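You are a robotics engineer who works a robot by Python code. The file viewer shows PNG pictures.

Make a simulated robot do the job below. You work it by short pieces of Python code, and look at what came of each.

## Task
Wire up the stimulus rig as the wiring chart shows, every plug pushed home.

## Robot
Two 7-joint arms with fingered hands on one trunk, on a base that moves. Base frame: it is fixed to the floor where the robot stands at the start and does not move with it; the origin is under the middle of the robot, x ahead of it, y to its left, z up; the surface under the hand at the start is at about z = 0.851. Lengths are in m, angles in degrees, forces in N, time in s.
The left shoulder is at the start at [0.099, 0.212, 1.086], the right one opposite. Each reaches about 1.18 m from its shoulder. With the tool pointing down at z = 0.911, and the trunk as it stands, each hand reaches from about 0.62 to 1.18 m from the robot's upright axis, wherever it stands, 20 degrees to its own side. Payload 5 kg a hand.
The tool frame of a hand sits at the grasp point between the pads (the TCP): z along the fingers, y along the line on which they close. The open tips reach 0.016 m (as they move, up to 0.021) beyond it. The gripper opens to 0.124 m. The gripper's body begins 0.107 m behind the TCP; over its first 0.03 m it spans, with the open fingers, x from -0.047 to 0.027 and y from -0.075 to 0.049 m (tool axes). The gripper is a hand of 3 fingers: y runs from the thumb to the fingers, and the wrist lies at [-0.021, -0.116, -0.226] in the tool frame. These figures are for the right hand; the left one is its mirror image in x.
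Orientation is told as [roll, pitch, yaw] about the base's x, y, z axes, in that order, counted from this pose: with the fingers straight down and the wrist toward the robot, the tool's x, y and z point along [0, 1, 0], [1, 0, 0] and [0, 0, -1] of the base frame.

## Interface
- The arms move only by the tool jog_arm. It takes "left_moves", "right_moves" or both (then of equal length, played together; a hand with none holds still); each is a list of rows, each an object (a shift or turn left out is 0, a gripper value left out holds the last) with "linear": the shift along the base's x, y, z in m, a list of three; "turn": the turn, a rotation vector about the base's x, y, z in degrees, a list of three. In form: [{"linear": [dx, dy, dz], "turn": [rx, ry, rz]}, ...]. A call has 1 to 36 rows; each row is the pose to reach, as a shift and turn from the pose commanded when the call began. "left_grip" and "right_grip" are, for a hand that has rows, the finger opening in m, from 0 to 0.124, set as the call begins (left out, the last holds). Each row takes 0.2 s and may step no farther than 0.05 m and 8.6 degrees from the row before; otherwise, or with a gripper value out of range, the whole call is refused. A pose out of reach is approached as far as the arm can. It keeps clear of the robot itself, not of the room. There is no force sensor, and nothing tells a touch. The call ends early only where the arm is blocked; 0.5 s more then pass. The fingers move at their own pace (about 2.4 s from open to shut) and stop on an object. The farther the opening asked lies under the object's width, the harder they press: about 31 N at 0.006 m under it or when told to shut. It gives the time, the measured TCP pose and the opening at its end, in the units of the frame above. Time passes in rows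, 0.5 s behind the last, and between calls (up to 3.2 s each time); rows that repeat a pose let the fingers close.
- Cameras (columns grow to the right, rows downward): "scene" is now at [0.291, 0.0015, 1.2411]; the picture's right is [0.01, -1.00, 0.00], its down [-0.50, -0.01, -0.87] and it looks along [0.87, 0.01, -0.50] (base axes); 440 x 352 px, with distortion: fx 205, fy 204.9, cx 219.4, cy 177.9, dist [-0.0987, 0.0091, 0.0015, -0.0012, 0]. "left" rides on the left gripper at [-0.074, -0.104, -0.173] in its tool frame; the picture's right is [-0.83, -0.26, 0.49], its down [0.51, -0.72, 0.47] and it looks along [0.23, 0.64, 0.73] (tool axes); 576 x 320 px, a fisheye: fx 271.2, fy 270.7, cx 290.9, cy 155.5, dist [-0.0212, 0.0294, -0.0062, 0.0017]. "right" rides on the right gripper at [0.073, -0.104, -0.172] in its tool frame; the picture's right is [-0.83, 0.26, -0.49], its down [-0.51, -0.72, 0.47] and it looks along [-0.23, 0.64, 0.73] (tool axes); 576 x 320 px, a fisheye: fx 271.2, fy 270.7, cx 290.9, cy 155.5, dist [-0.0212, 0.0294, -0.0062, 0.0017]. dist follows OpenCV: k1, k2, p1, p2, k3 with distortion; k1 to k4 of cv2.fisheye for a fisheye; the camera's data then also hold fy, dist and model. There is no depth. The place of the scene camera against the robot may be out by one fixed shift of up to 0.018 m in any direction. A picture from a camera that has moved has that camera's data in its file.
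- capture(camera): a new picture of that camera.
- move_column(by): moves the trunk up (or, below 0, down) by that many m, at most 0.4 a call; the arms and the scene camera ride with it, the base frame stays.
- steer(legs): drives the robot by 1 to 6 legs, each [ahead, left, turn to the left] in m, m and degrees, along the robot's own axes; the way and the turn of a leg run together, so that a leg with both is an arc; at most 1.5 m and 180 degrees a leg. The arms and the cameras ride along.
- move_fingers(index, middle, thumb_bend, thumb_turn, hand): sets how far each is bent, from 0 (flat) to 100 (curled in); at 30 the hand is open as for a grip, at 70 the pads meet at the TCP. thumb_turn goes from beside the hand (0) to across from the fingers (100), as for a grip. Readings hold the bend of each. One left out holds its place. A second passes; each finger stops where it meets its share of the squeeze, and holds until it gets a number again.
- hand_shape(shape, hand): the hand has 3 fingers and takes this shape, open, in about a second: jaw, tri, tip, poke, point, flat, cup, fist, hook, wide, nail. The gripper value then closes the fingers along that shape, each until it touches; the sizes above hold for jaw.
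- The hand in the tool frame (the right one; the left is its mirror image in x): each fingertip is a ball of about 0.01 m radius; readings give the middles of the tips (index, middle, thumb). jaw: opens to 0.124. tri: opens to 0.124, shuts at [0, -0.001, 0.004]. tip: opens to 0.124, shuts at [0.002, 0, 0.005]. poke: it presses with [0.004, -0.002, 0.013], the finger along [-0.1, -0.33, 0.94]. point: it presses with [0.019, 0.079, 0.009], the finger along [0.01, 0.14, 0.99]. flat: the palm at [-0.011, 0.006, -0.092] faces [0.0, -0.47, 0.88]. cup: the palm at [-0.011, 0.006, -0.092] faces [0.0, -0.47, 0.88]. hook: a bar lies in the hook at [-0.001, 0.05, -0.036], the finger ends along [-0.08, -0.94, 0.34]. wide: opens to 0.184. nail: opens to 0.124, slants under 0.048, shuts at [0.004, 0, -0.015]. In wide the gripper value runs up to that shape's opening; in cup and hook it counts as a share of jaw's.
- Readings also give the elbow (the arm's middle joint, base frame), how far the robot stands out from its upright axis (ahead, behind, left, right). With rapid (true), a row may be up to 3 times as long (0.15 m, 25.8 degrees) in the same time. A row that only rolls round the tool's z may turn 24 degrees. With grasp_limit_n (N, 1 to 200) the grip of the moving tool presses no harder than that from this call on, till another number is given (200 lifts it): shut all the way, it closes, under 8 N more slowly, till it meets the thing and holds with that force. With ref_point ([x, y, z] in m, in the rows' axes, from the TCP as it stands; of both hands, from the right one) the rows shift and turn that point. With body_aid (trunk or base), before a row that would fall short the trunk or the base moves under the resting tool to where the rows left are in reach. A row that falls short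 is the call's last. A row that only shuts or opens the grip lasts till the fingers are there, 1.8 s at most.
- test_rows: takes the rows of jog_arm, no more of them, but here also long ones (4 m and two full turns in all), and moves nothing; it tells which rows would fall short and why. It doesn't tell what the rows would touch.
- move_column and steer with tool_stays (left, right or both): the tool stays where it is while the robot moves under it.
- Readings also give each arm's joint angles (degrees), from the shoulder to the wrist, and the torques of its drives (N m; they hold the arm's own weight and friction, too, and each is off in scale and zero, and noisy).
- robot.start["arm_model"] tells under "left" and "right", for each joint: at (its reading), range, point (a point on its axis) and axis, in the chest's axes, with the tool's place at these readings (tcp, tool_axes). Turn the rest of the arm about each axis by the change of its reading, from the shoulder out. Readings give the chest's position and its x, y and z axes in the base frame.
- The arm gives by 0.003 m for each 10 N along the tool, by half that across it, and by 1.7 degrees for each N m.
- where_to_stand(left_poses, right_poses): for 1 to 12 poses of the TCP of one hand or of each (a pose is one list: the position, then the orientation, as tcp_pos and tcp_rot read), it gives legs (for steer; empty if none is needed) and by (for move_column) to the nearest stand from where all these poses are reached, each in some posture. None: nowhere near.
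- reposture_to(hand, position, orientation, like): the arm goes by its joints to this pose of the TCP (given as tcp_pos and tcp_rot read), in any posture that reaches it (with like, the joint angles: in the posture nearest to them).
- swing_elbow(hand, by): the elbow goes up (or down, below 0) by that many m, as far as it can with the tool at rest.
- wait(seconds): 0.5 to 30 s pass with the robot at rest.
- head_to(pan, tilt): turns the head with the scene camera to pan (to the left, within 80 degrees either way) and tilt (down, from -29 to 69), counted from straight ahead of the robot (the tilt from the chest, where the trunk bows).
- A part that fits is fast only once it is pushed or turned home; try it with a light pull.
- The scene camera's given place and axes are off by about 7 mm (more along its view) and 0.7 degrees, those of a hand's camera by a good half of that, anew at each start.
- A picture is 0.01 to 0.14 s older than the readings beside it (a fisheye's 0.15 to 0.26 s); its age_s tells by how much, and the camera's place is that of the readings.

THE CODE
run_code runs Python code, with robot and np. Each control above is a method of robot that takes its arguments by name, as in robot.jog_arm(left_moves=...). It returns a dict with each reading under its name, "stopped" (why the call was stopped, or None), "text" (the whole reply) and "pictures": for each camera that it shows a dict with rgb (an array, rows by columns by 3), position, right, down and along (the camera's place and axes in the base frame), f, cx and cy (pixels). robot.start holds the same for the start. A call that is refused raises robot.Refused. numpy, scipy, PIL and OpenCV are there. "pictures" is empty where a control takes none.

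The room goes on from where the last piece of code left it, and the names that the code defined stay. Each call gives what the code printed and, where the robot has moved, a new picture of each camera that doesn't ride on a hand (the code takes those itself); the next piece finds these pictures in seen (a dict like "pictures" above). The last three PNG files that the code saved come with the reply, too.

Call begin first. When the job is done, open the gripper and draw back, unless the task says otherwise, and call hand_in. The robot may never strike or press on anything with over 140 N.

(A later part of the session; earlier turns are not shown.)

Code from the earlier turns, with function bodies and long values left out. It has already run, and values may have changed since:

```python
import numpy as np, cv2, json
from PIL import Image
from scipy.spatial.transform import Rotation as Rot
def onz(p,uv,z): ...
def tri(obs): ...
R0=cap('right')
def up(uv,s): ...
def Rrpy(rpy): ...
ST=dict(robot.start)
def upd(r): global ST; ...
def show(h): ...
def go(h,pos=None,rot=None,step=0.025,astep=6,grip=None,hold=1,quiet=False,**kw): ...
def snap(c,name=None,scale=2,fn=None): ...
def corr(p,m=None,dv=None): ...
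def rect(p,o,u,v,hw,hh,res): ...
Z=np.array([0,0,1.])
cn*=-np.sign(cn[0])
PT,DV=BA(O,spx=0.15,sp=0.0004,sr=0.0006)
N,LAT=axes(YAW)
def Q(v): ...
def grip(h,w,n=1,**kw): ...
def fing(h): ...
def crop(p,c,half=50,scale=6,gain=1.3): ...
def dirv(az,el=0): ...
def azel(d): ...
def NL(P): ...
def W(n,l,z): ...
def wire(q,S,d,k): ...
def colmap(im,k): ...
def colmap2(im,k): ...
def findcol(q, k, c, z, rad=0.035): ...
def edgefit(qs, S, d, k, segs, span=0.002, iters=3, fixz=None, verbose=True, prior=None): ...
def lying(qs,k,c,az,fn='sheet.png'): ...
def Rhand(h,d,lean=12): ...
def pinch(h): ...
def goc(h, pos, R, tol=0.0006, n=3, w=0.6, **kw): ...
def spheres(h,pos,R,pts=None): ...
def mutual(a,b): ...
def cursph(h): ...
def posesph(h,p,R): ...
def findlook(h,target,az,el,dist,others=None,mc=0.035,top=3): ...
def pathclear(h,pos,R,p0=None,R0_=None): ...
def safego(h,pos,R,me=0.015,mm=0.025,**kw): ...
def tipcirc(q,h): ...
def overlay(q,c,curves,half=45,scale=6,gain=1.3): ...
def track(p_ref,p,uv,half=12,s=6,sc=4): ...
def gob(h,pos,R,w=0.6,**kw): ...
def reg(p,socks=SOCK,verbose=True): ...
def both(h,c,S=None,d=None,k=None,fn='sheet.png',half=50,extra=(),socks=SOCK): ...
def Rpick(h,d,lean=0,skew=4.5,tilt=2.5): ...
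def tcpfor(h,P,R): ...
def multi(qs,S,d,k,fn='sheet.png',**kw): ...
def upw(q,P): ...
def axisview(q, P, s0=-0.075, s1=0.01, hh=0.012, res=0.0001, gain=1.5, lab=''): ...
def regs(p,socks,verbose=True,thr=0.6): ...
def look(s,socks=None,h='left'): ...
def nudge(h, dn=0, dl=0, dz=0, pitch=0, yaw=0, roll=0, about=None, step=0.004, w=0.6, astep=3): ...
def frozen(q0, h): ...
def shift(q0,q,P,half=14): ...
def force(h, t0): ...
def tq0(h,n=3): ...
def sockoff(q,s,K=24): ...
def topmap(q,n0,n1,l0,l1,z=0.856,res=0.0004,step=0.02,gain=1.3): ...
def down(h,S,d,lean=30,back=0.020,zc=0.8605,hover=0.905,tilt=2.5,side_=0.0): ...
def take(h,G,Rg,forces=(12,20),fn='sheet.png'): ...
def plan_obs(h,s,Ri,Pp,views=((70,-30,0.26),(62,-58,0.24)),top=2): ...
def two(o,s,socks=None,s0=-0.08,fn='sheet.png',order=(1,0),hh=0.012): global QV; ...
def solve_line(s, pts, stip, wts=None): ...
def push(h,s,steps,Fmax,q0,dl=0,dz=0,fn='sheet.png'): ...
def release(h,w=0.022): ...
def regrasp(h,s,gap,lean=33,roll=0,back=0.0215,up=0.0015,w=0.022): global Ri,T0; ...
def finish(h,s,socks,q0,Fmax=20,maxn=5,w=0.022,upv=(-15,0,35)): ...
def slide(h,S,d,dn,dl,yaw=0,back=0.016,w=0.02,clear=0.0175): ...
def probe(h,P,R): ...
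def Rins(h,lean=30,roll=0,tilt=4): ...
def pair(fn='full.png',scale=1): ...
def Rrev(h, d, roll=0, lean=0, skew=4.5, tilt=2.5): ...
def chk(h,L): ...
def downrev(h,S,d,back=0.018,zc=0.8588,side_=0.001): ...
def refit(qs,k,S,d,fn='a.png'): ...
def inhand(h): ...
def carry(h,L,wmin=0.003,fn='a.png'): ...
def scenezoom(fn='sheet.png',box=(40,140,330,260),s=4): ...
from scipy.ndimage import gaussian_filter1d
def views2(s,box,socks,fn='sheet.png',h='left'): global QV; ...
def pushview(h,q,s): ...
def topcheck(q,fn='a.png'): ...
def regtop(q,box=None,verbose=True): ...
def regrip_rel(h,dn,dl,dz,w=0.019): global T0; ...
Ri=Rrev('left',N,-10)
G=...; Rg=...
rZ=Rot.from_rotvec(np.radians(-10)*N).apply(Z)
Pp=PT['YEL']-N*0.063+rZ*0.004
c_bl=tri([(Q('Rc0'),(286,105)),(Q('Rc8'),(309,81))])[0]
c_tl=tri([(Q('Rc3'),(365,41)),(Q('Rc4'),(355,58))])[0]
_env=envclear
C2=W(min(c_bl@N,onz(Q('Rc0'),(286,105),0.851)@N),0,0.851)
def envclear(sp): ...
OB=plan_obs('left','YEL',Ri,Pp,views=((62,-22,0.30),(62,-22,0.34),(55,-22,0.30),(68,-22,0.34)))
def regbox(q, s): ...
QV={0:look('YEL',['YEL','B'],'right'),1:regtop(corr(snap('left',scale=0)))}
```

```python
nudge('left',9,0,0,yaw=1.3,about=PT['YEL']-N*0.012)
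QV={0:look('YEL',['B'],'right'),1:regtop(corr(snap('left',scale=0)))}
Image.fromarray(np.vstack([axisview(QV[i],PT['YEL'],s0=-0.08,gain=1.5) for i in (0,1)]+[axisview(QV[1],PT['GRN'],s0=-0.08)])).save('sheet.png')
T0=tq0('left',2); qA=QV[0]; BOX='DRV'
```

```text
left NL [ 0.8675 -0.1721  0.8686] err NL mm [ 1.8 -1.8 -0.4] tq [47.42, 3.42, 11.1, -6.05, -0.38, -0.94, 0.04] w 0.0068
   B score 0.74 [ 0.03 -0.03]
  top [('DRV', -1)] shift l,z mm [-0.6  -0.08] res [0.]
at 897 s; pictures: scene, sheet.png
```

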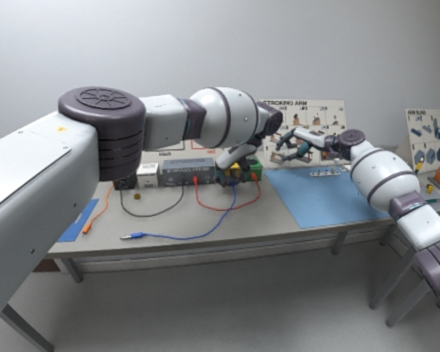

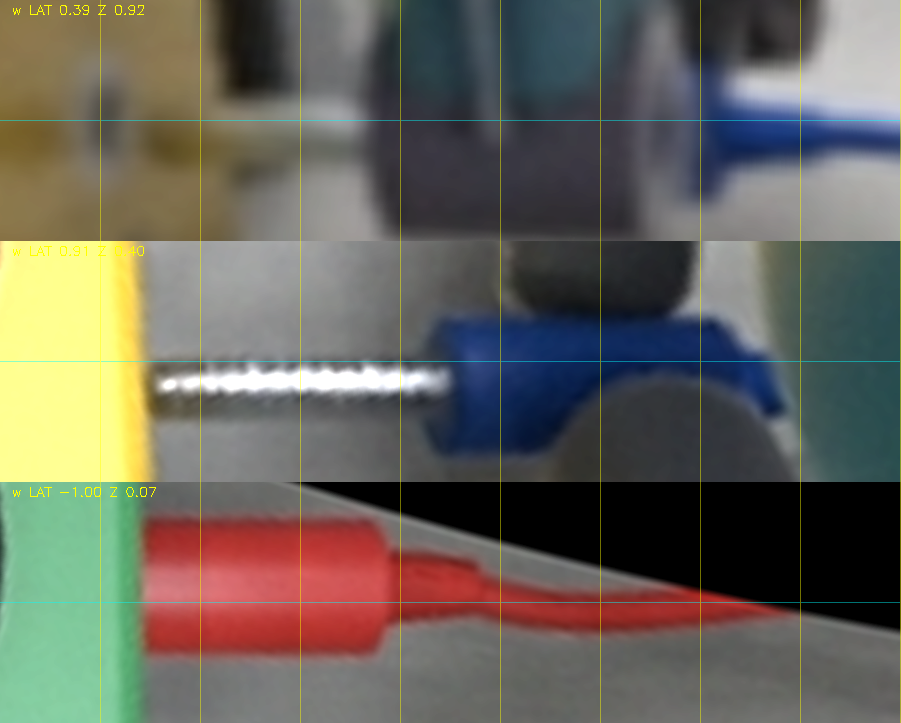

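```python
BOX=None
push('left','YEL',(3,4,5,6,6),8,qA,dl=1.0,dz=0.8)
```

```text
left NL [ 0.8702 -0.1683  0.8684] err NL mm [ 1.5  1.  -1.4] tq [47.25, 2.48, 11.03, -6.08, -0.4, -0.94, 0.05] w 0.0068
   F [ 0.  -0.1  0.2]
left NL [ 0.8737 -0.1684  0.8687] err NL mm [ 1.   0.9 -1.1] tq [47.74, 3.57, 10.76, -6.05, -0.45, -0.92, 0.06] w 0.0068
   F [0.3 0.1 0.1]
left NL [ 0.8798 -0.1686  0.8692] err NL mm [ 2.2  0.7 -0.6] tq [47.76, 3.32, 10.56, -5.93, -0.42, -0.97, 0.07] w 0.0068
   F [0.1 0.2 0.1]
left NL [ 0.8833 -0.1697  0.8703] err NL mm [-0.4 -0.4  0.5] tq [48.09, 5.52, 9.58, -7.62, -1.27, -0.26, 0.21] w 0.0058
   F [ 4.9  0.6 -1.2]
left NL [ 0.8895 -0.1694  0.8698] err NL mm [-0.1 -0.1 -0. ] tq [47.62, 4.24, 9.46, -6.08, -0.99, -0.55, 0.16] w 0.0058
   F [ 3.   0.6 -1.1]
at 906 s; pictures: scene, sheet.png
```

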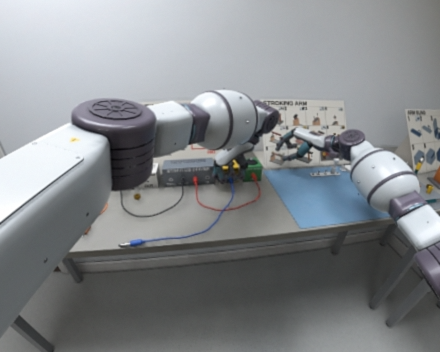

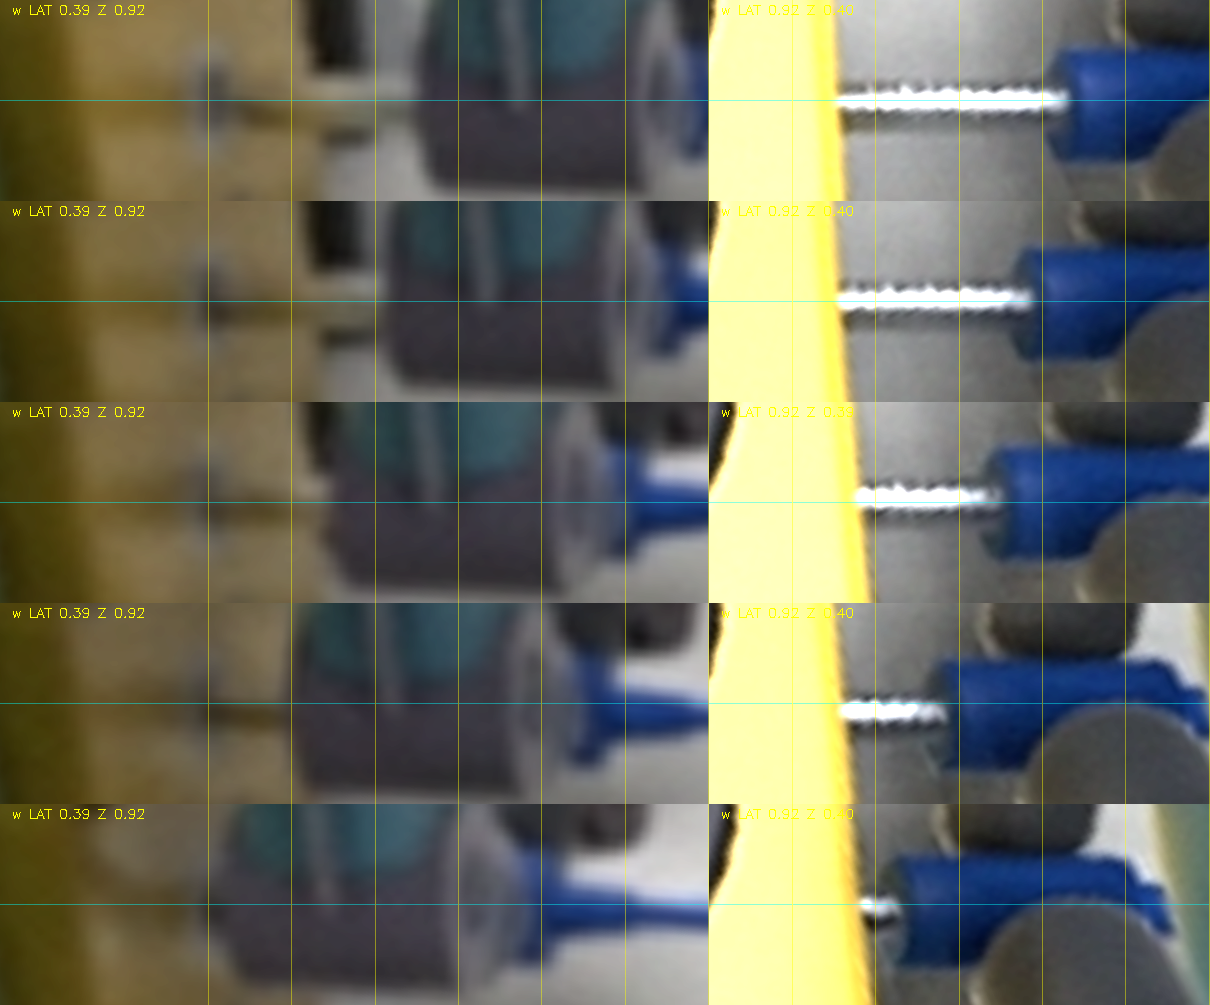

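```python
push('left','YEL',(3,),8,qA,fn='a.png')
regrip_rel('left',-1.5,0.4,-3,w=0.021)
grip('left',0.0,3,grasp_limit_n=30); upd(robot.wait(seconds=1)); fing('left'); print(force('left',T0))
push('left','YEL',(3,3,3,3,2),18,qA)
scenezoom('b.png',box=(40,140,330,270))
```

```text
left NL [ 0.8903 -0.1706  0.8706] err NL mm [-2.3 -1.4  0.8] tq [49.05, 5.48, 9.35, -6.93, -1.56, 0.15, 0.28] w 0.0066
   F [ 6.7 -0.2 -0.8]
left NL [ 0.89   -0.1702  0.8708] err NL mm [-0.3 -0.9  1. ] tq [48.22, 4.28, 9.3, -6.63, -1.1, -0.69, 0.18] w 0.0067
left nail w 0.0218 bend [72.0, 93.0, 50.0, 100.0] tips [[-0.005, 0.0208, -0.0144], [0.0124, -0.0042, -0.0569], [-0.0027, -0.0225, -0.0163]]
left NL [ 0.8913 -0.1702  0.8683] err NL mm [ 2.5 -1.3  1.5] tq [47.94, 2.05, 10.12, -5.28, -0.44, -0.89, 0.05] w 0.0218
left nail w 0.0072 bend [75.0, 100.0, 50.0, 100.0] tips [[-0.0064, 0.0115, -0.0153], [0.0122, -0.0037, -0.0712], [-0.0027, -0.0162, -0.0168]]
[-0.8  1.4  0.6]
left NL [ 0.8923 -0.1698  0.8667] err NL mm [ 0.5 -0.9 -0.1] tq [49.51, 4.92, 9.62, -6.59, -1.48, 0.13, 0.22] w 0.0068
   F [ 6.1 -0.5  0.1]
left NL [ 0.8934 -0.1715  0.8672] err NL mm [-1.4 -2.6  0.4] tq [50.74, 5.59, 9.51, -7.68, -2.08, 1.09, 0.31] w 0.0067
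   F [10.6 -2.  -0. ]
left NL [ 0.8963 -0.1701  0.8667] err NL mm [-1.5 -1.3 -0.1] tq [49.82, 5.36, 8.92, -7.45, -1.87, 0.85, 0.26] w 0.0067
   F [ 9.3 -1.3 -1. ]
left NL [ 0.8999 -0.1694  0.8666] err NL mm [-0.9 -0.5 -0.2] tq [50.37, 6.54, 8.25, -8.53, -2.3, 0.6, 0.36] w 0.0067
   F [10.1  0.7 -0.3]
left NL [ 0.9001 -0.17    0.8668] err NL mm [-2.7 -1.1 -0. ] tq [50.28, 7.07, 8.21, -8.46, -2.33, 0.61, 0.39] w 0.0067
   F [10.2  0.9 -0.5]
at 927 s; pictures: scene, a.png, sheet.png, b.png
```

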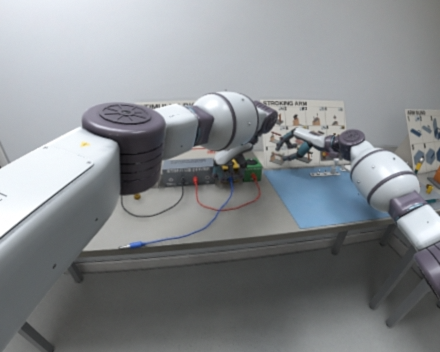

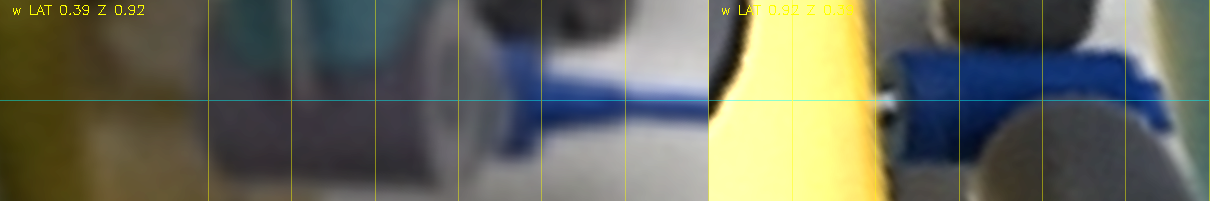

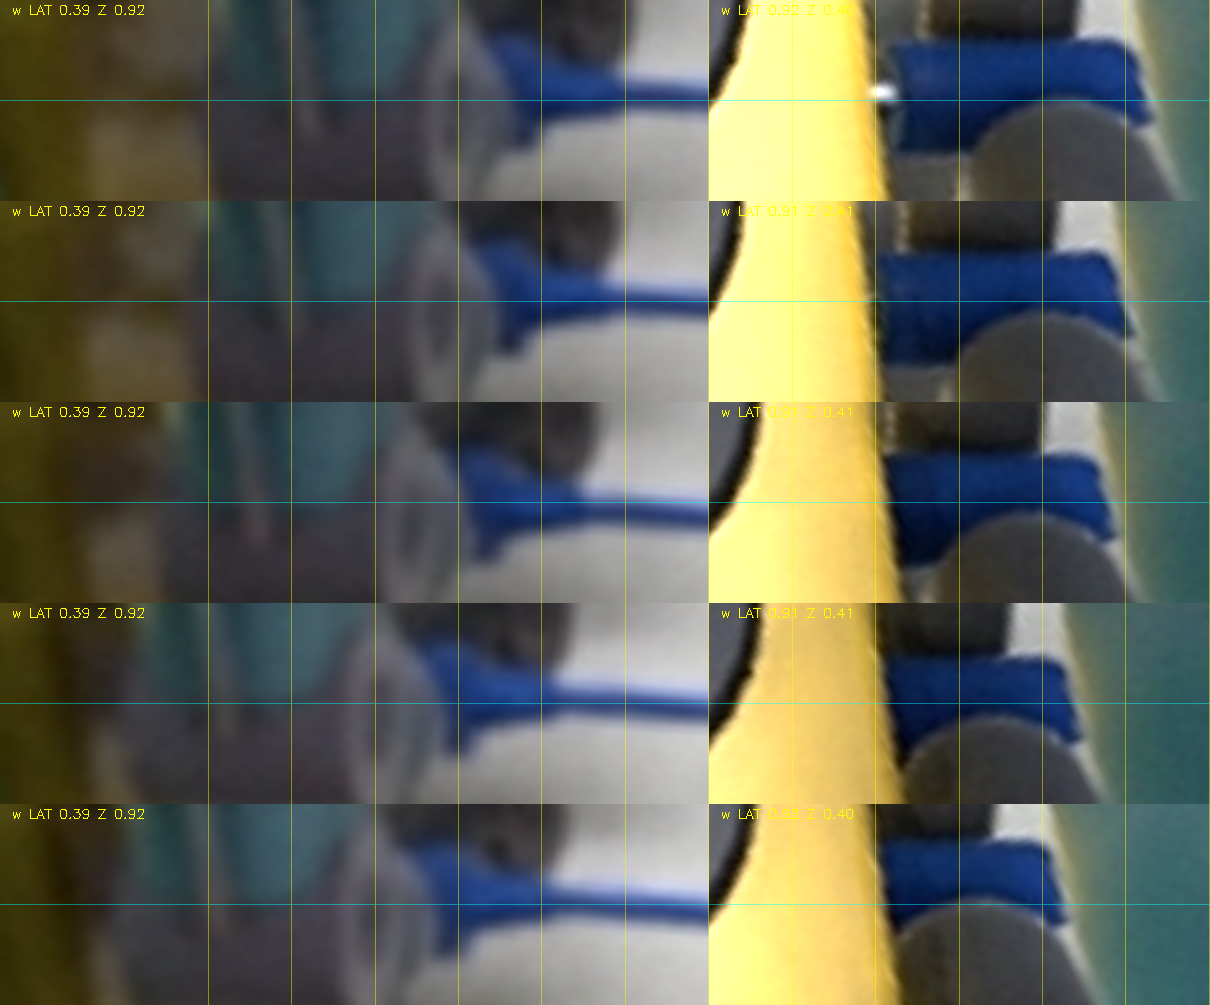

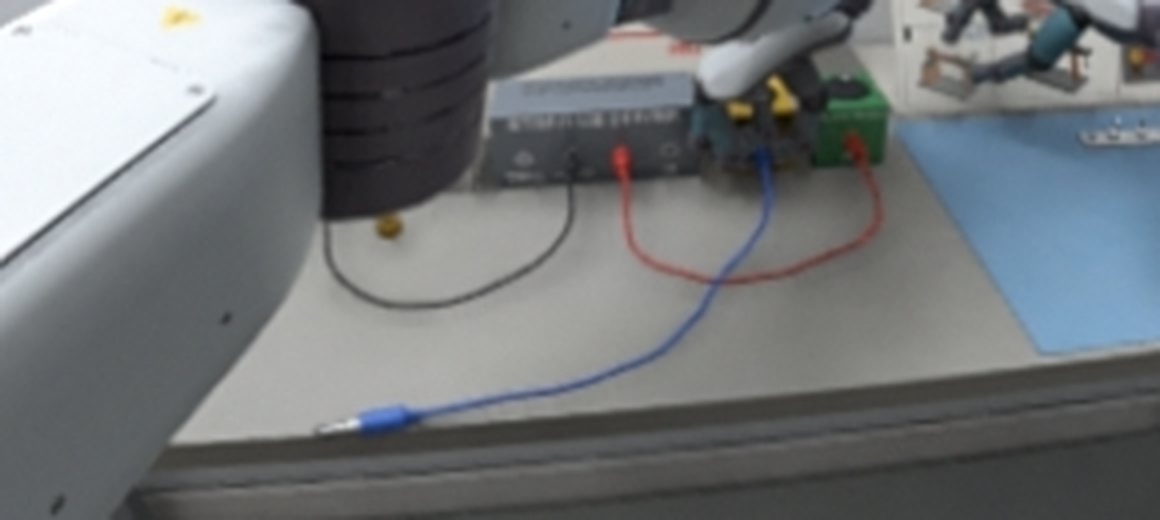

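```python
for i in range(4):
    nudge('left',2,step=0.0015); F=force('left',T0); print('   F',F)
    if F[0]>18: break
nudge('left',-F[0]*0.3,step=0.002)
release('left',0.021)
nudge('left',-3,0,4,step=0.002)
nudge('left',-22,3,38,step=0.008)
q=look('YEL',['B'],'right'); qo=corr(snap('left',scale=0))
Image.fromarray(np.vstack([axisview(x,PT[s],s0=-0.08,hh=0.012) for x,s in ((q,'YEL'),(qo,'YEL'),(qo,'GRN'))])).save('sheet.png')
go('left',W(0.80,-0.08,0.96),Rrpy([0,0,60]),quiet=True)
go('left',W(0.69,0.21,0.93),Rrpy([0,0,10]),quiet=True); upd(robot.wait(seconds=0.8))
qL=reg(snap('left',scale=0),['WHT','TRIG'])
Image.fromarray(topmap(qL,0.60,0.90,-0.2,0.25)).save('b.png')
```

```text
left NL [ 0.9032 -0.1705  0.8675] err NL mm [-1.6 -1.6  0.7] tq [50.34, 6.24, 8.16, -7.92, -2.07, 0.53, 0.37] w 0.0067
   F [ 9.2  0.5 -0.3]
left NL [ 0.9034 -0.1711  0.8666] err NL mm [-3.4 -2.2 -0.2] tq [51.45, 8.27, 7.92, -8.88, -2.73, 1.22, 0.52] w 0.0066
   F [13.2  0.4 -0.4]
left NL [ 0.9049 -0.1705  0.8661] err NL mm [-3.9 -1.7 -0.7] tq [52.07, 8.27, 7.51, -10.09, -3.23, 1.76, 0.5] w 0.0058
   F [16.2 -0.  -0.3]
left NL [ 0.9059 -0.1715  0.8662] err NL mm [-4.9 -2.6 -0.6] tq [53.6, 9.48, 7.66, -10.1, -3.55, 2.44, 0.6] w 0.0054
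   F [19.1 -1.2  0.1]
left NL [ 0.9041 -0.1698  0.8672] err NL mm [-1.  -0.9  0.4] tq [49.75, 5.75, 7.99, -7.93, -1.87, 0.07, 0.24] w 0.0056
left nail w 0.022 bend [72.0, 93.0, 50.0, 100.0] tips [[-0.0053, 0.0219, -0.0135], [0.0133, -0.0041, -0.0571], [-0.0025, -0.0207, -0.0174]]
left NL [ 0.9052 -0.1686  0.8721] err NL mm [3.1 0.3 1.3] tq [48.05, 1.94, 8.95, -5.37, -0.49, -0.83, 0.05] w 0.022
left NL [ 0.881  -0.1662  0.9103] err NL mm [ 0.9 -0.3  1.5] tq [46.99, 2.46, 10.71, -5.08, -0.42, -0.88, 0.04] w 0.022
   B score 0.59 [ 1.62 -0.25]
left reg ['WHT', 'TRIG'] [ 0.   0.7 -0.3] [0.02 0.02 0.03] res [ 0.02 -0.04 -0.05  0.07]
at 948 s; pictures: scene, sheet.png, b.png
```

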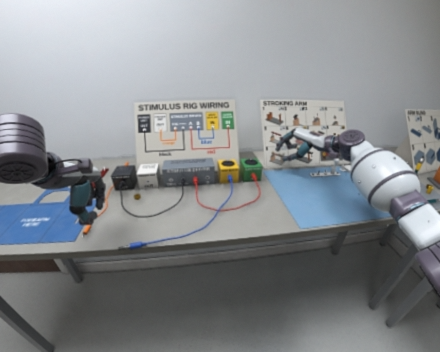

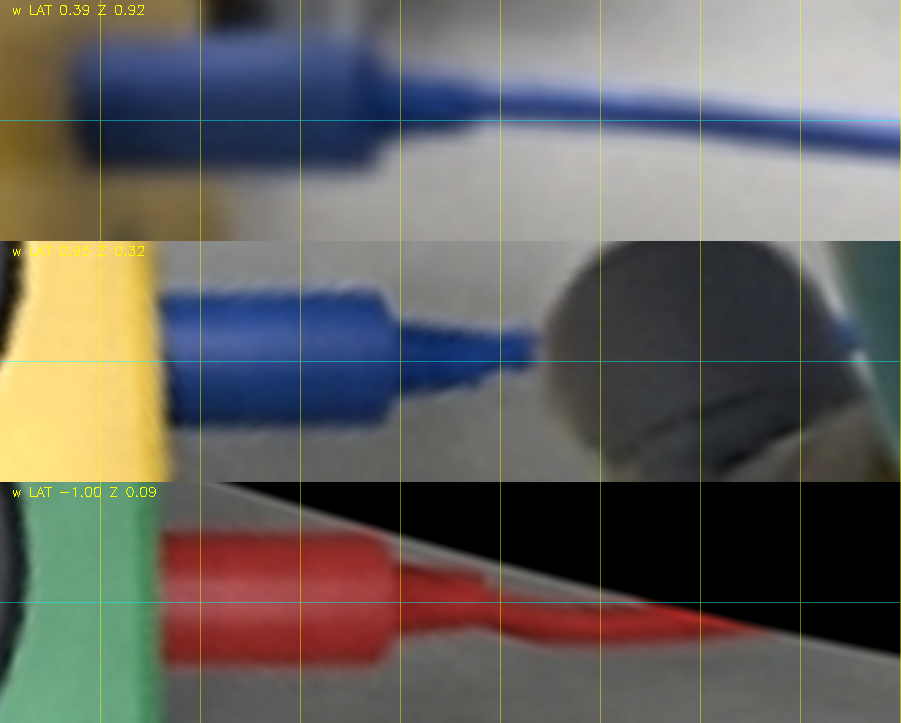

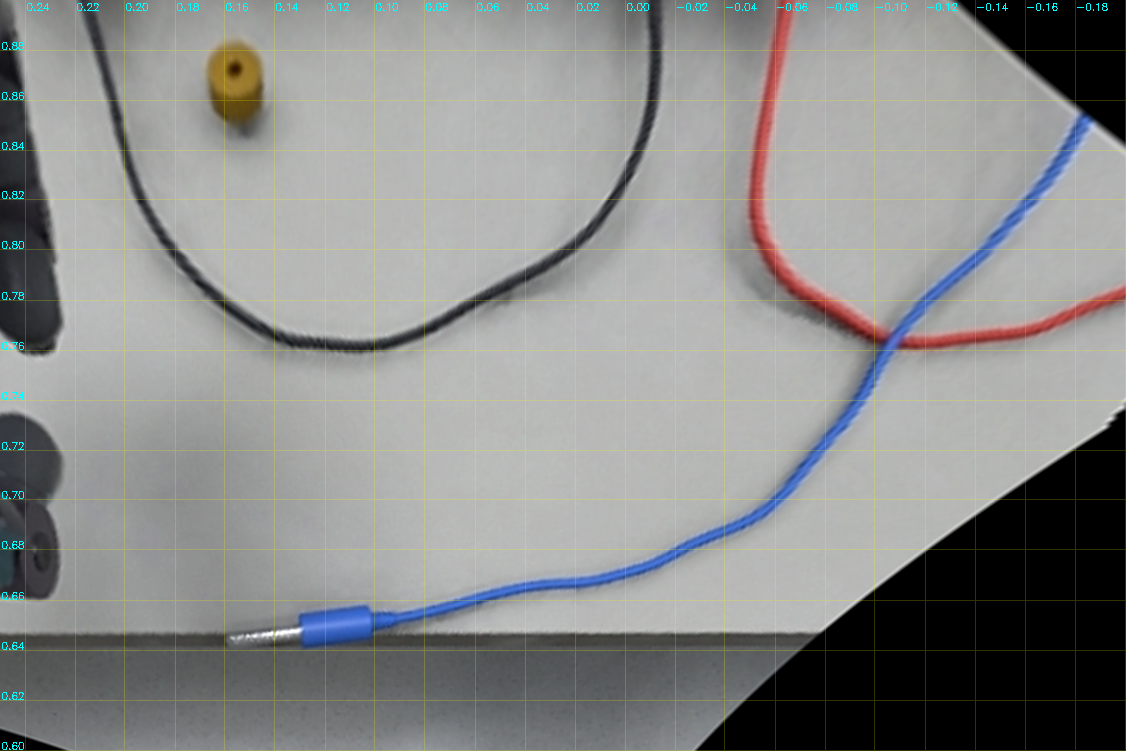

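```python
S,d=lying([qL],'blue',W(0.650,0.116,0),107,'a.png')
Rg=Rpick('left',d,0); G=S-0.020*d+0.0035*Rg[:,1]
chk('left',[(tcpfor('left',np.r_[G[:2],0.90],Rg),Rg),(tcpfor('left',np.r_[G[:2],0.859],Rg),Rg)])
gob('left',tcpfor('left',np.r_[G[:2],0.895],Rg),Rg)
gob('left',tcpfor('left',np.r_[G[:2],0.876],Rg),Rg,step=0.008); fing('left')
q=corr(snap('left',scale=0)); Image.fromarray(overlay(q,G,[(tipcirc(q,'left'),(255,255,0)),(wire(q,S,d,'blue'),(0,255,0))],60,5,1.7)).save('sheet.png')
```

```text
S [0.6204 0.2264 0.8567] NL [0.6475 0.13   0.8567] az,el [106.4   0. ] [(-0.0065, np.float64(0.0)), (-0.014, np.float64(0.0)), (-0.0215, np.float64(-0.1)), ('end', 0, np.float64(-0.4)), ('end', -0.028, np.float64(-0.4))]
[0.656  0.1158 0.8851] [ 0. -2. 21.] err 0.0001 [ 143.   58. -113.  136.   53.  -85.  103.] elbow [0.3653 0.5995 1.1935]
[0.656  0.1158 0.8441] [ 0. -2. 21.] err 0.0000 [ 140.   57. -115.  135.   48.  -84.  105.] elbow [0.3737 0.5967 1.1758]
every row is in reach
left NL [0.6562 0.1157 0.881 ] err mm [ 0.3 -0.1  0.9] deg [ 0.1  0.  -0.2] tq [26.05, -4.75, 14.31, -2.63, -0.99, -0.18, 0.03]
left NL [0.6575 0.117  0.8596] err mm [ 1.3  1.4 -1.5] deg [ 0.1  0.  -0.2] tq [25.89, -4.37, 14.32, -1.63, -1.02, -0.28, 0.09]
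left nail w 0.022 bend [72.0, 93.0, 50.0, 100.0] tips [[-0.0053, 0.0219, -0.0135], [0.0133, -0.0041, -0.0571], [-0.0025, -0.0207, -0.0174]]
at 952 s; pictures: scene, a.png, sheet.png
```

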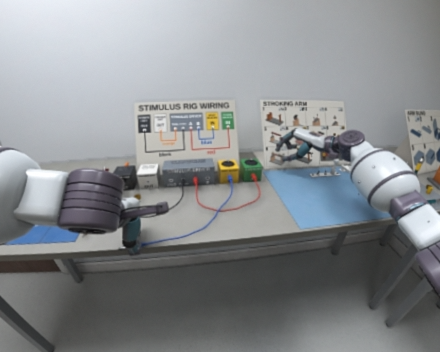

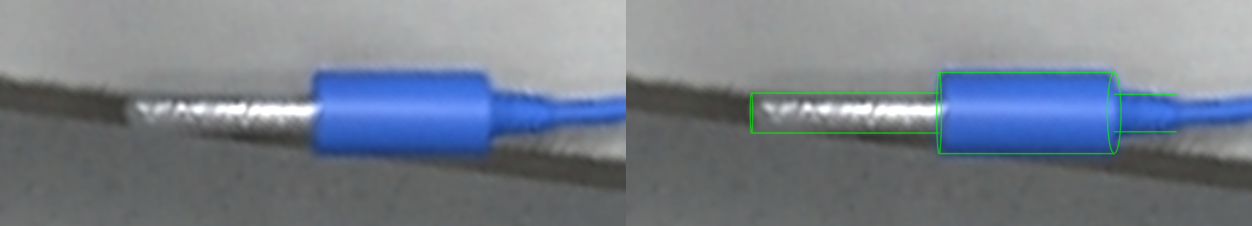

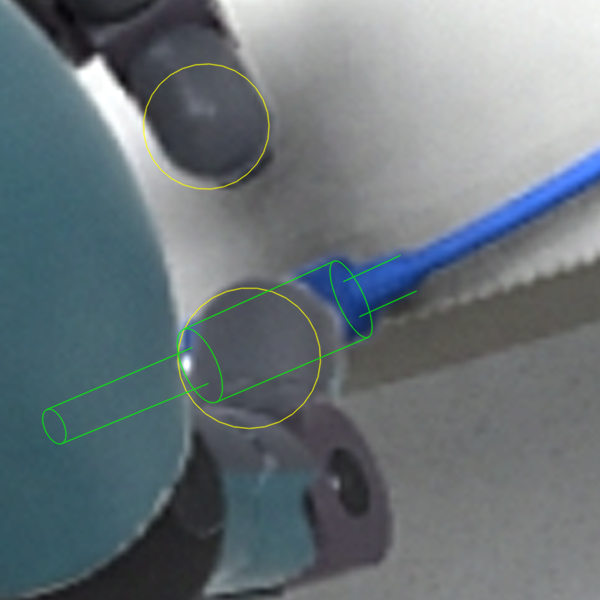

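```python
G0=S-0.020*d-0.001*Rg[:,1]; t0=tq0('left',1)
for z in (0.874,0.864,0.861,0.8595):
    gob('left',tcpfor('left',np.r_[G0[:2],z],Rg),Rg,step=0.004); print('   F',force('left',t0))
G=S-0.020*d+0.006*Rg[:,1]
gob('left',tcpfor('left',np.r_[G[:2],0.8595],Rg),Rg,step=0.002); print('   F',force('left',t0))
q=corr(snap('left',scale=0)); Image.fromarray(overlay(q,G,[(tipcirc(q,'left'),(255,255,0)),(wire(q,S,d,'blue'),(0,255,0))],60,5,1.7)).save('sheet.png')
```

```text
left NL [0.6532 0.1141 0.86  ] err mm [ 1.7 -0.5  0.9] deg [ 0.1  0.  -0.2] tq [26.16, -4.04, 14.03, -2.0, -1.01, -0.26, 0.06]
   F [ 0.3  0.2 -0.3]
left NL [0.6531 0.1151 0.8492] err mm [1.5 0.5 0.1] deg [ 0.1  0.  -0.2] tq [26.54, -4.05, 14.12, -1.46, -0.99, -0.29, 0.07]
   F [-0.6  0.3  0.8]
left NL [0.6526 0.1151 0.8457] err mm [ 1.   0.4 -0.4] deg [ 0.1  0.  -0.2] tq [26.16, -3.35, 14.2, -1.34, -0.99, -0.3, 0.05]
   F [-0.7  0.4  0.8]
left NL [0.6537 0.1148 0.8444] err mm [ 2.1  0.3 -0.2] deg [ 0.1  0.  -0.2] tq [25.4, -3.37, 13.66, -1.18, -0.78, -0.17, 0.05]
   F [-0.9 -0.  -0.6]
left NL [0.661  0.1158 0.8454] err mm [ 2.7 -0.1  0.8] deg [ 0.1  0.  -0.2] tq [25.71, -3.42, 13.56, -1.0, -0.7, -0.27, 0.0]
   F [-1.5  0.4 -0.2]
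at 959 s; pictures: scene, sheet.png
```

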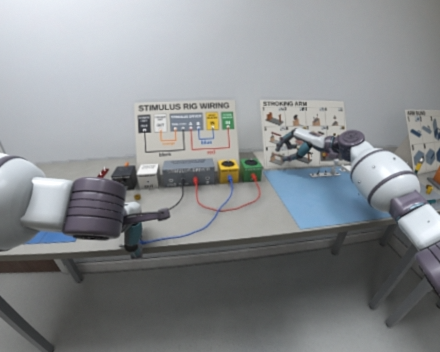

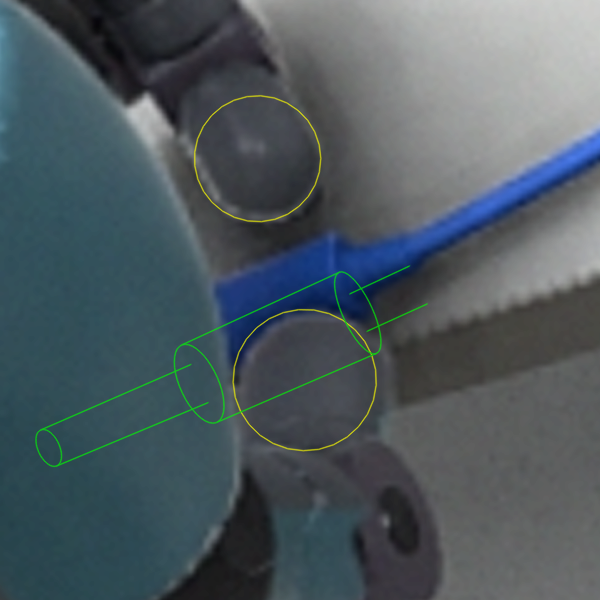

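```python
gob('left',tcpfor('left',np.r_[G[:2],0.8585],Rg),Rg,step=0.002)
take('left',G,Rg,(10,),fn='a.png')
def Rn(h,d,roll,lean=0):
    d=dirv(azel(d)[0]); return Rot.from_rotvec(np.radians(roll)*d).as_matrix()@Rpick(h,d,lean)
Ri=Rn('left',N,20); rZ=Rot.from_rotvec(np.radians(20)*N).apply(Z); Pp=PT['B']-N*0.065+rZ*0.004
chk('left',[(tcpfor('left',W(0.79,-0.02,0.915),Ri),Rn('left',dirv(45),12)),(tcpfor('left',Pp,Ri),Ri),(tcpfor('left',Pp+N*0.043,Ri),Rn('left',N,20,33))])
if ST['left_grip_width']>0.005:
    carry('left',[(W(0.72,0.075,0.905),Rn('left',dirv(85),5)),(W(0.785,0.0,0.915),Rn('left',dirv(55),12)),(W(0.83,-0.065,0.915),Rn('left',dirv(22),18))],wmin=0.004,fn='b.png')
scenezoom(box=(40,140,330,270))
```

```text
left NL [0.6611 0.1157 0.8438] err mm [ 2.8 -0.2  0.2] deg [ 0.  -0.1 -0. ] tq [25.26, -4.14, 13.21, -1.07, -0.61, -0.15, 0.01]
left nail w 0.0107 bend [74.0, 99.0, 50.0, 100.0] tips [[-0.0058, 0.0135, -0.0151], [0.012, -0.0037, -0.0674], [-0.0029, -0.0157, -0.0171]]
left NL [0.6607 0.1164 0.8541] err mm [ 2.3  0.4 -0. ] deg [ 0.1  0.  -0.1] tq [26.3, -4.41, 14.24, -1.66, -1.02, -0.23, 0.1]
left nail w 0.0101 bend [74.0, 99.0, 50.0, 100.0] tips [[-0.0058, 0.0135, -0.0151], [0.012, -0.0037, -0.0674], [-0.0029, -0.0157, -0.0171]]
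left nail w 0.0065 bend [74.0, 100.0, 50.0, 100.0] tips [[-0.0064, 0.0132, -0.0141], [0.0115, -0.0028, -0.0706], [-0.0029, -0.0153, -0.0161]]
left NL [0.6592 0.1151 0.8715] err mm [ 1.  -1.1  0.4] deg [ 0.1  0.  -0.1] tq [26.11, -5.02, 14.18, -2.12, -1.03, -0.24, 0.07]
left nail w 0.0065 bend [74.0, 100.0, 50.0, 100.0] tips [[-0.0064, 0.0132, -0.0141], [0.0115, -0.0028, -0.0706], [-0.0029, -0.0153, -0.0161]]
[ 0.7945 -0.0177  0.9   ] [  1.   9. -40.] err 0.0000 [ 142.   41. -111.   99.   92.  -53.   18.] elbow [0.4615 0.5011 1.2195]
[ 0.8637 -0.0872  0.869 ] [  2.  17. -77.] err 0.0000 [ 132.   24. -104.   71.  110.  -65.  -35.] elbow [0.5392 0.3775 1.1724]
[ 0.9067 -0.0872  0.869 ] [ 34.  18. -78.] err 0.0000 [ 138.   28. -113.   88.   80.  -44.  -27.] elbow [0.5212 0.4084 1.2053]
every row is in reach
left NL [0.7248 0.0791 0.8869] err mm [ 2.   0.4 -3. ] deg [ 0.  -0.2 -0.2] tq [29.43, -4.08, 16.35, -3.11, -0.8, 0.35, 0.11]
   w 0.0064 [141.7, 55.6, -110.5, 122.7, 60.9, -67.3, 74.1]
left NL [0.7903 0.0029 0.9017] err mm [ 2.3 -0.2  1.9] deg [-0.4  0.   0.2] tq [36.55, -2.3, 17.63, -4.36, -0.11, 0.9, 0.07]
   w 0.0064 [140.6, 44.1, -108.6, 102.6, 85.2, -56.2, 30.8]
left NL [ 0.835  -0.0644  0.9003] err mm [ 1.3 -2.   0.4] deg [-0.1  0.  -0.2] tq [42.88, 0.46, 17.16, -3.92, 0.5, 0.7, 0.06]
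   w 0.007 [133.6, 31.4, -100.5, 82.5, 102.5, -64.1, -15.2]
at 977 s; pictures: scene, a.png, b.png, sheet.png
```

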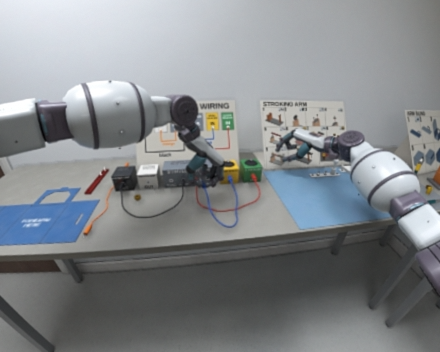

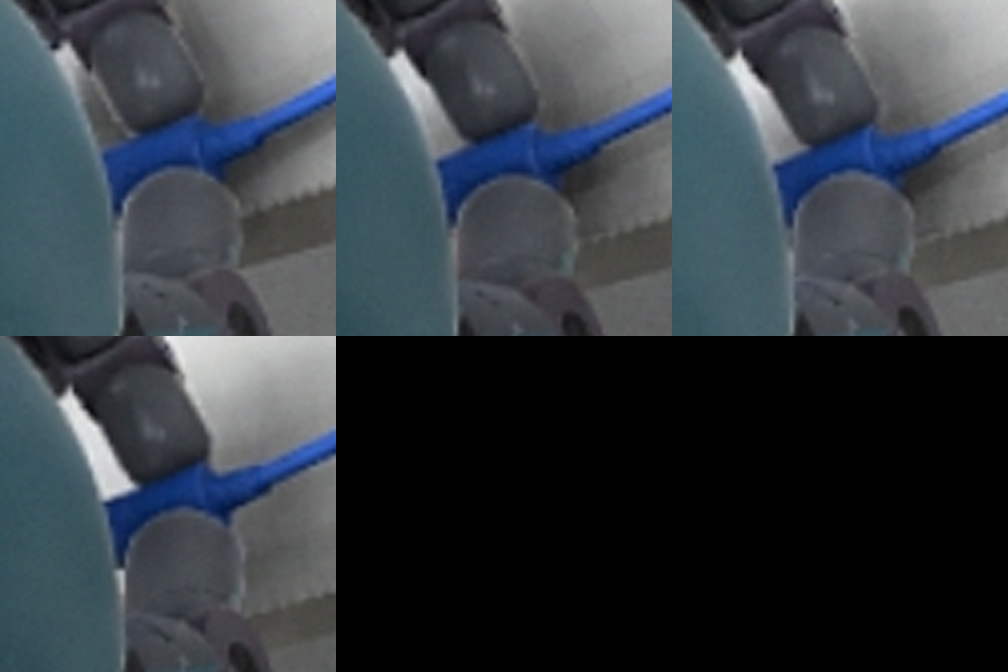

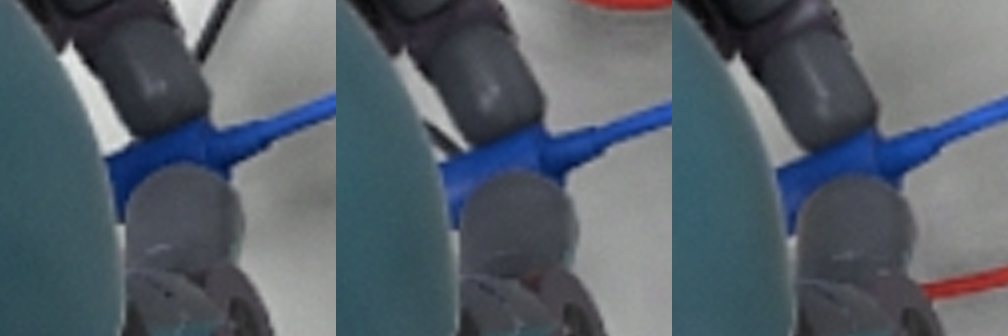

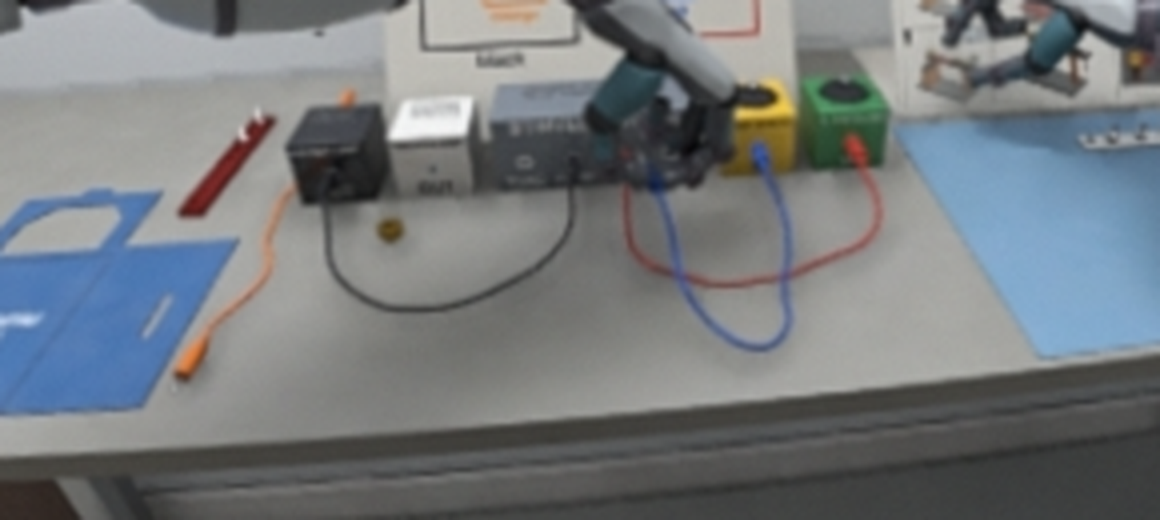

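```python
carry('left',[(Pp-N*0.008+Z*0.022,Ri),(Pp,Ri)],wmin=0.004,fn='b.png')
OB=plan_obs('left','B',Ri,Pp,views=((72,-28,0.28),(70,-24,0.30),(64,-58,0.25)))
```

```text
left NL [ 0.8563 -0.087   0.8909] err mm [ 0.5  0.2 -0.1] deg [-0.2 -0.1  0.2] tq [45.21, 1.45, 16.46, -3.22, 0.6, 0.55, 0.06]
   w 0.007 [130.7, 25.7, -97.7, 73.3, 105.7, -69.0, -32.1]
left NL [ 0.8646 -0.0897  0.8699] err mm [ 1.2 -2.4  0.9] deg [-0.1 -0.2  0. ] tq [44.77, 0.97, 16.2, -3.7, 0.63, 0.49, 0.04]
   w 0.007 [130.2, 24.8, -100.1, 71.4, 106.9, -66.9, -33.8]
view 72 -28 0.28
[0, -50, 70] [ 1.0483 -0.0286  0.979 ] pix [ 95. 204.] clear 0.028 0.077 [105.  14. -35.  36. 119. -63. -78.]
[0, -60, 70] [ 1.0492 -0.0262  1.0156] pix [ 71. 245.] clear 0.052 0.087 [104.  13. -29.  36. 125. -63. -82.]
view 70 -24 0.3
[-10, -50, 70] [ 1.0626 -0.0771  0.98  ] pix [ 74. 158.] clear 0.030 0.109 [101.  19. -34.  45. 117. -55. -79.]
[20, -60, 50] [ 1.0471 -0.0597  0.9984] pix [ 85. 255.] clear 0.026 0.087 [100.  15. -28.  39. 127. -60. -74.]
view 64 -58 0.25
[0, -30, 60] [1.0464 0.0395 0.9905] pix [ 95. 264.] clear 0.032 0.049 [111.  15. -53.  49. 101. -51. -46.]
[-10, -30, 70] [1.0486 0.0474 1.0045] pix [ 77. 244.] clear 0.038 0.043 [112.  14. -52.  48. 101. -52. -55.]
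at 980 s; pictures: scene, b.png
```

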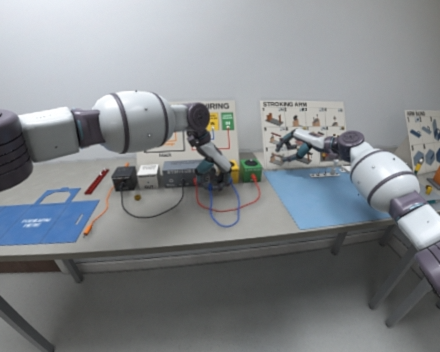

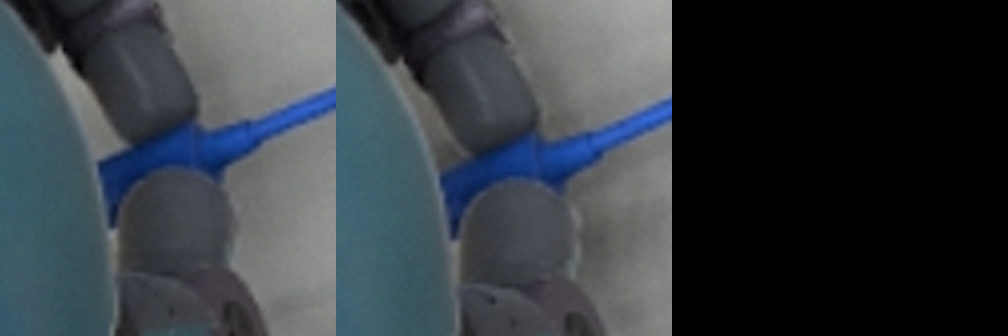

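```python
import time
show('left'); show('right')
print(OB)
```

```text
left pos [0.8682, 0.0421, 0.8699] rot [1.8, 17.3, -76.5] w 0.007 q [130.2, 24.8, -100.1, 71.4, 106.9, -66.9, -33.8] t 980.4
right pos [1.0489, -0.2445, 0.9319] rot [10.1, -40.1, 40.2] w 0.0267 q [97.4, 32.7, -38.1, 53.0, 111.5, -49.1, -54.3] t 980.4
[[(array([ 1.0483, -0.0286,  0.979 ]), array([[-0.9397,  0.2198,  0.262 ],
       [ 0.342 ,  0.604 ,  0.7198],
       [ 0.    ,  0.766 , -0.6428]])), (array([ 1.0492, -0.0262,  1.0156]), array([[-0.9397,  0.171 ,  0.2962],
       [ 0.342 ,  0.4698,  0.8138],
       [-0.    ,  0.866 , -0.5   ]]))], [(array([ 1.0626, -0.0771,  0.98  ]), array([[-0.8799,  0.2198,  0.4212],
       [ 0.4618,  0.604 ,  0.6495],
       [-0.1116,  0.766 , -0.633 ]])), (array([ 1.0471, -0.0597,  0.9984]), array([[-0.9102,  0.3214,  0.2611],
       [ 0.3771,  0.383 ,  0.8433],
       [ 0.171 ,  0.866 , -0.4698]]))], [(array([1.0464, 0.0395, 0.9905]), array([[-0.866,  0.433,  0.25 ],
       [ 0.5  ,  0.75 ,  0.433],
       [-0.   ,  0.5  , -0.866]])), (array([1.0486, 0.0474, 1.0045]), array([[-0.8957,  0.2962,  0.3316],
       [ 0.4184,  0.8138,  0.4033],
       [-0.1504,  0.5   , -0.8529]]))]]
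at 980 s; pictures: none, as the robot has not moved
```

```python
safego('right',W(0.90,-0.46,0.99),[5,-30,30],quiet=True)
safego('right',W(0.93,-0.25,1.02),[-10,-40,60],quiet=True)
VP=[OB[1][0],OB[2][0]]
for v in VP: print(pathclear('right',*v))
socks=['B','TRIG','WHT']
two('right','B',socks,order=(0,1))
show('right'); fing('left')
pair()
```

```text
[ 0.0301  0.089  -0.    ]
[ 0.032   0.0742 -0.    ]
   B score 0.52 [-1.35  0.11]
   TRIG score 0.55 None
   WHT score 0.48 [3.87 3.33]
   B score 0.11 None
   TRIG score 0.36 None
   WHT score 0.39 None
right pos [1.0474, 0.0424, 0.9883] rot [-0.3, -30.0, 60.2] w 0.0267 q [111.2, 15.1, -53.2, 48.6, 100.2, -50.9, -45.9] t 990.6
left nail w 0.0069 bend [74.0, 100.0, 50.0, 100.0] tips [[-0.0056, 0.0119, -0.0151], [0.0115, -0.0028, -0.0706], [-0.0031, -0.0168, -0.0156]]
at 991 s; pictures: scene, sheet.png, full.png
```

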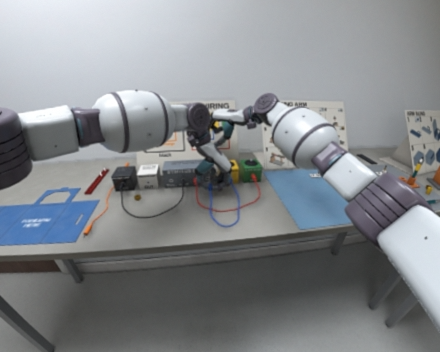

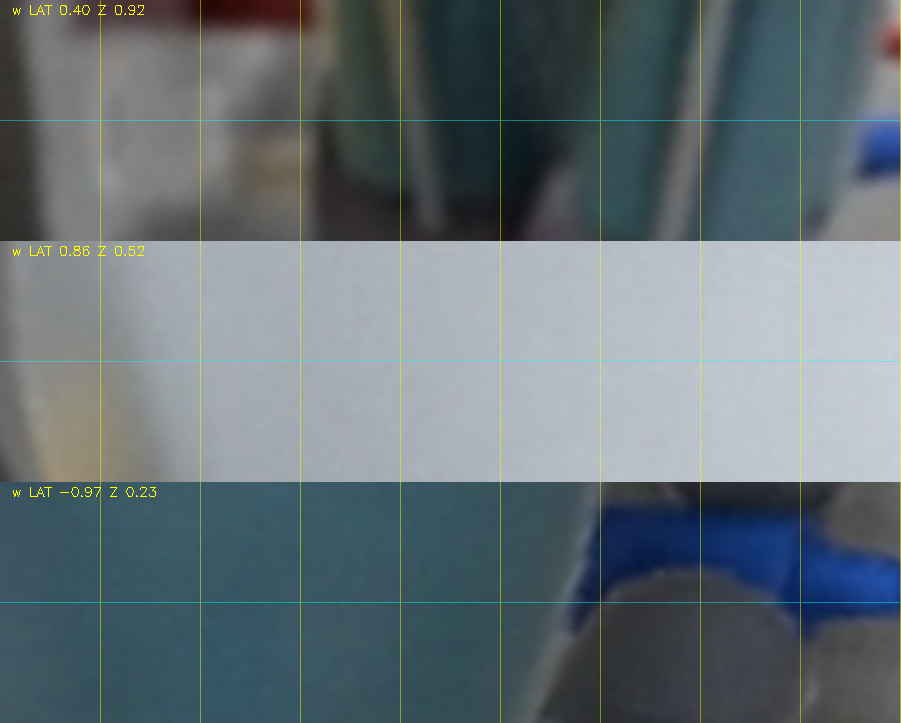

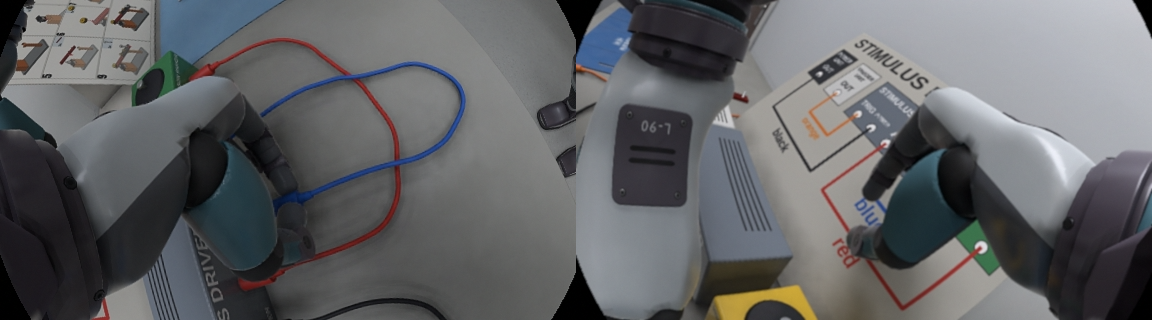

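```python
q=QV[0]; print(NL(q['position']), azel(PT['B']-q['position']))
Image.fromarray(q['rgb']).resize((1152,640),Image.LANCZOS).save('full.png')
Image.fromarray(np.ascontiguousarray(crop(q,PT['B']-N*0.03,70,6,1.6))).save('a.png')
```

```text
[ 0.8494 -0.3591  0.9997] (np.float64(83.28324389666817), np.float64(-23.016298652611546))
at 991 s; pictures: full.png, a.png
```

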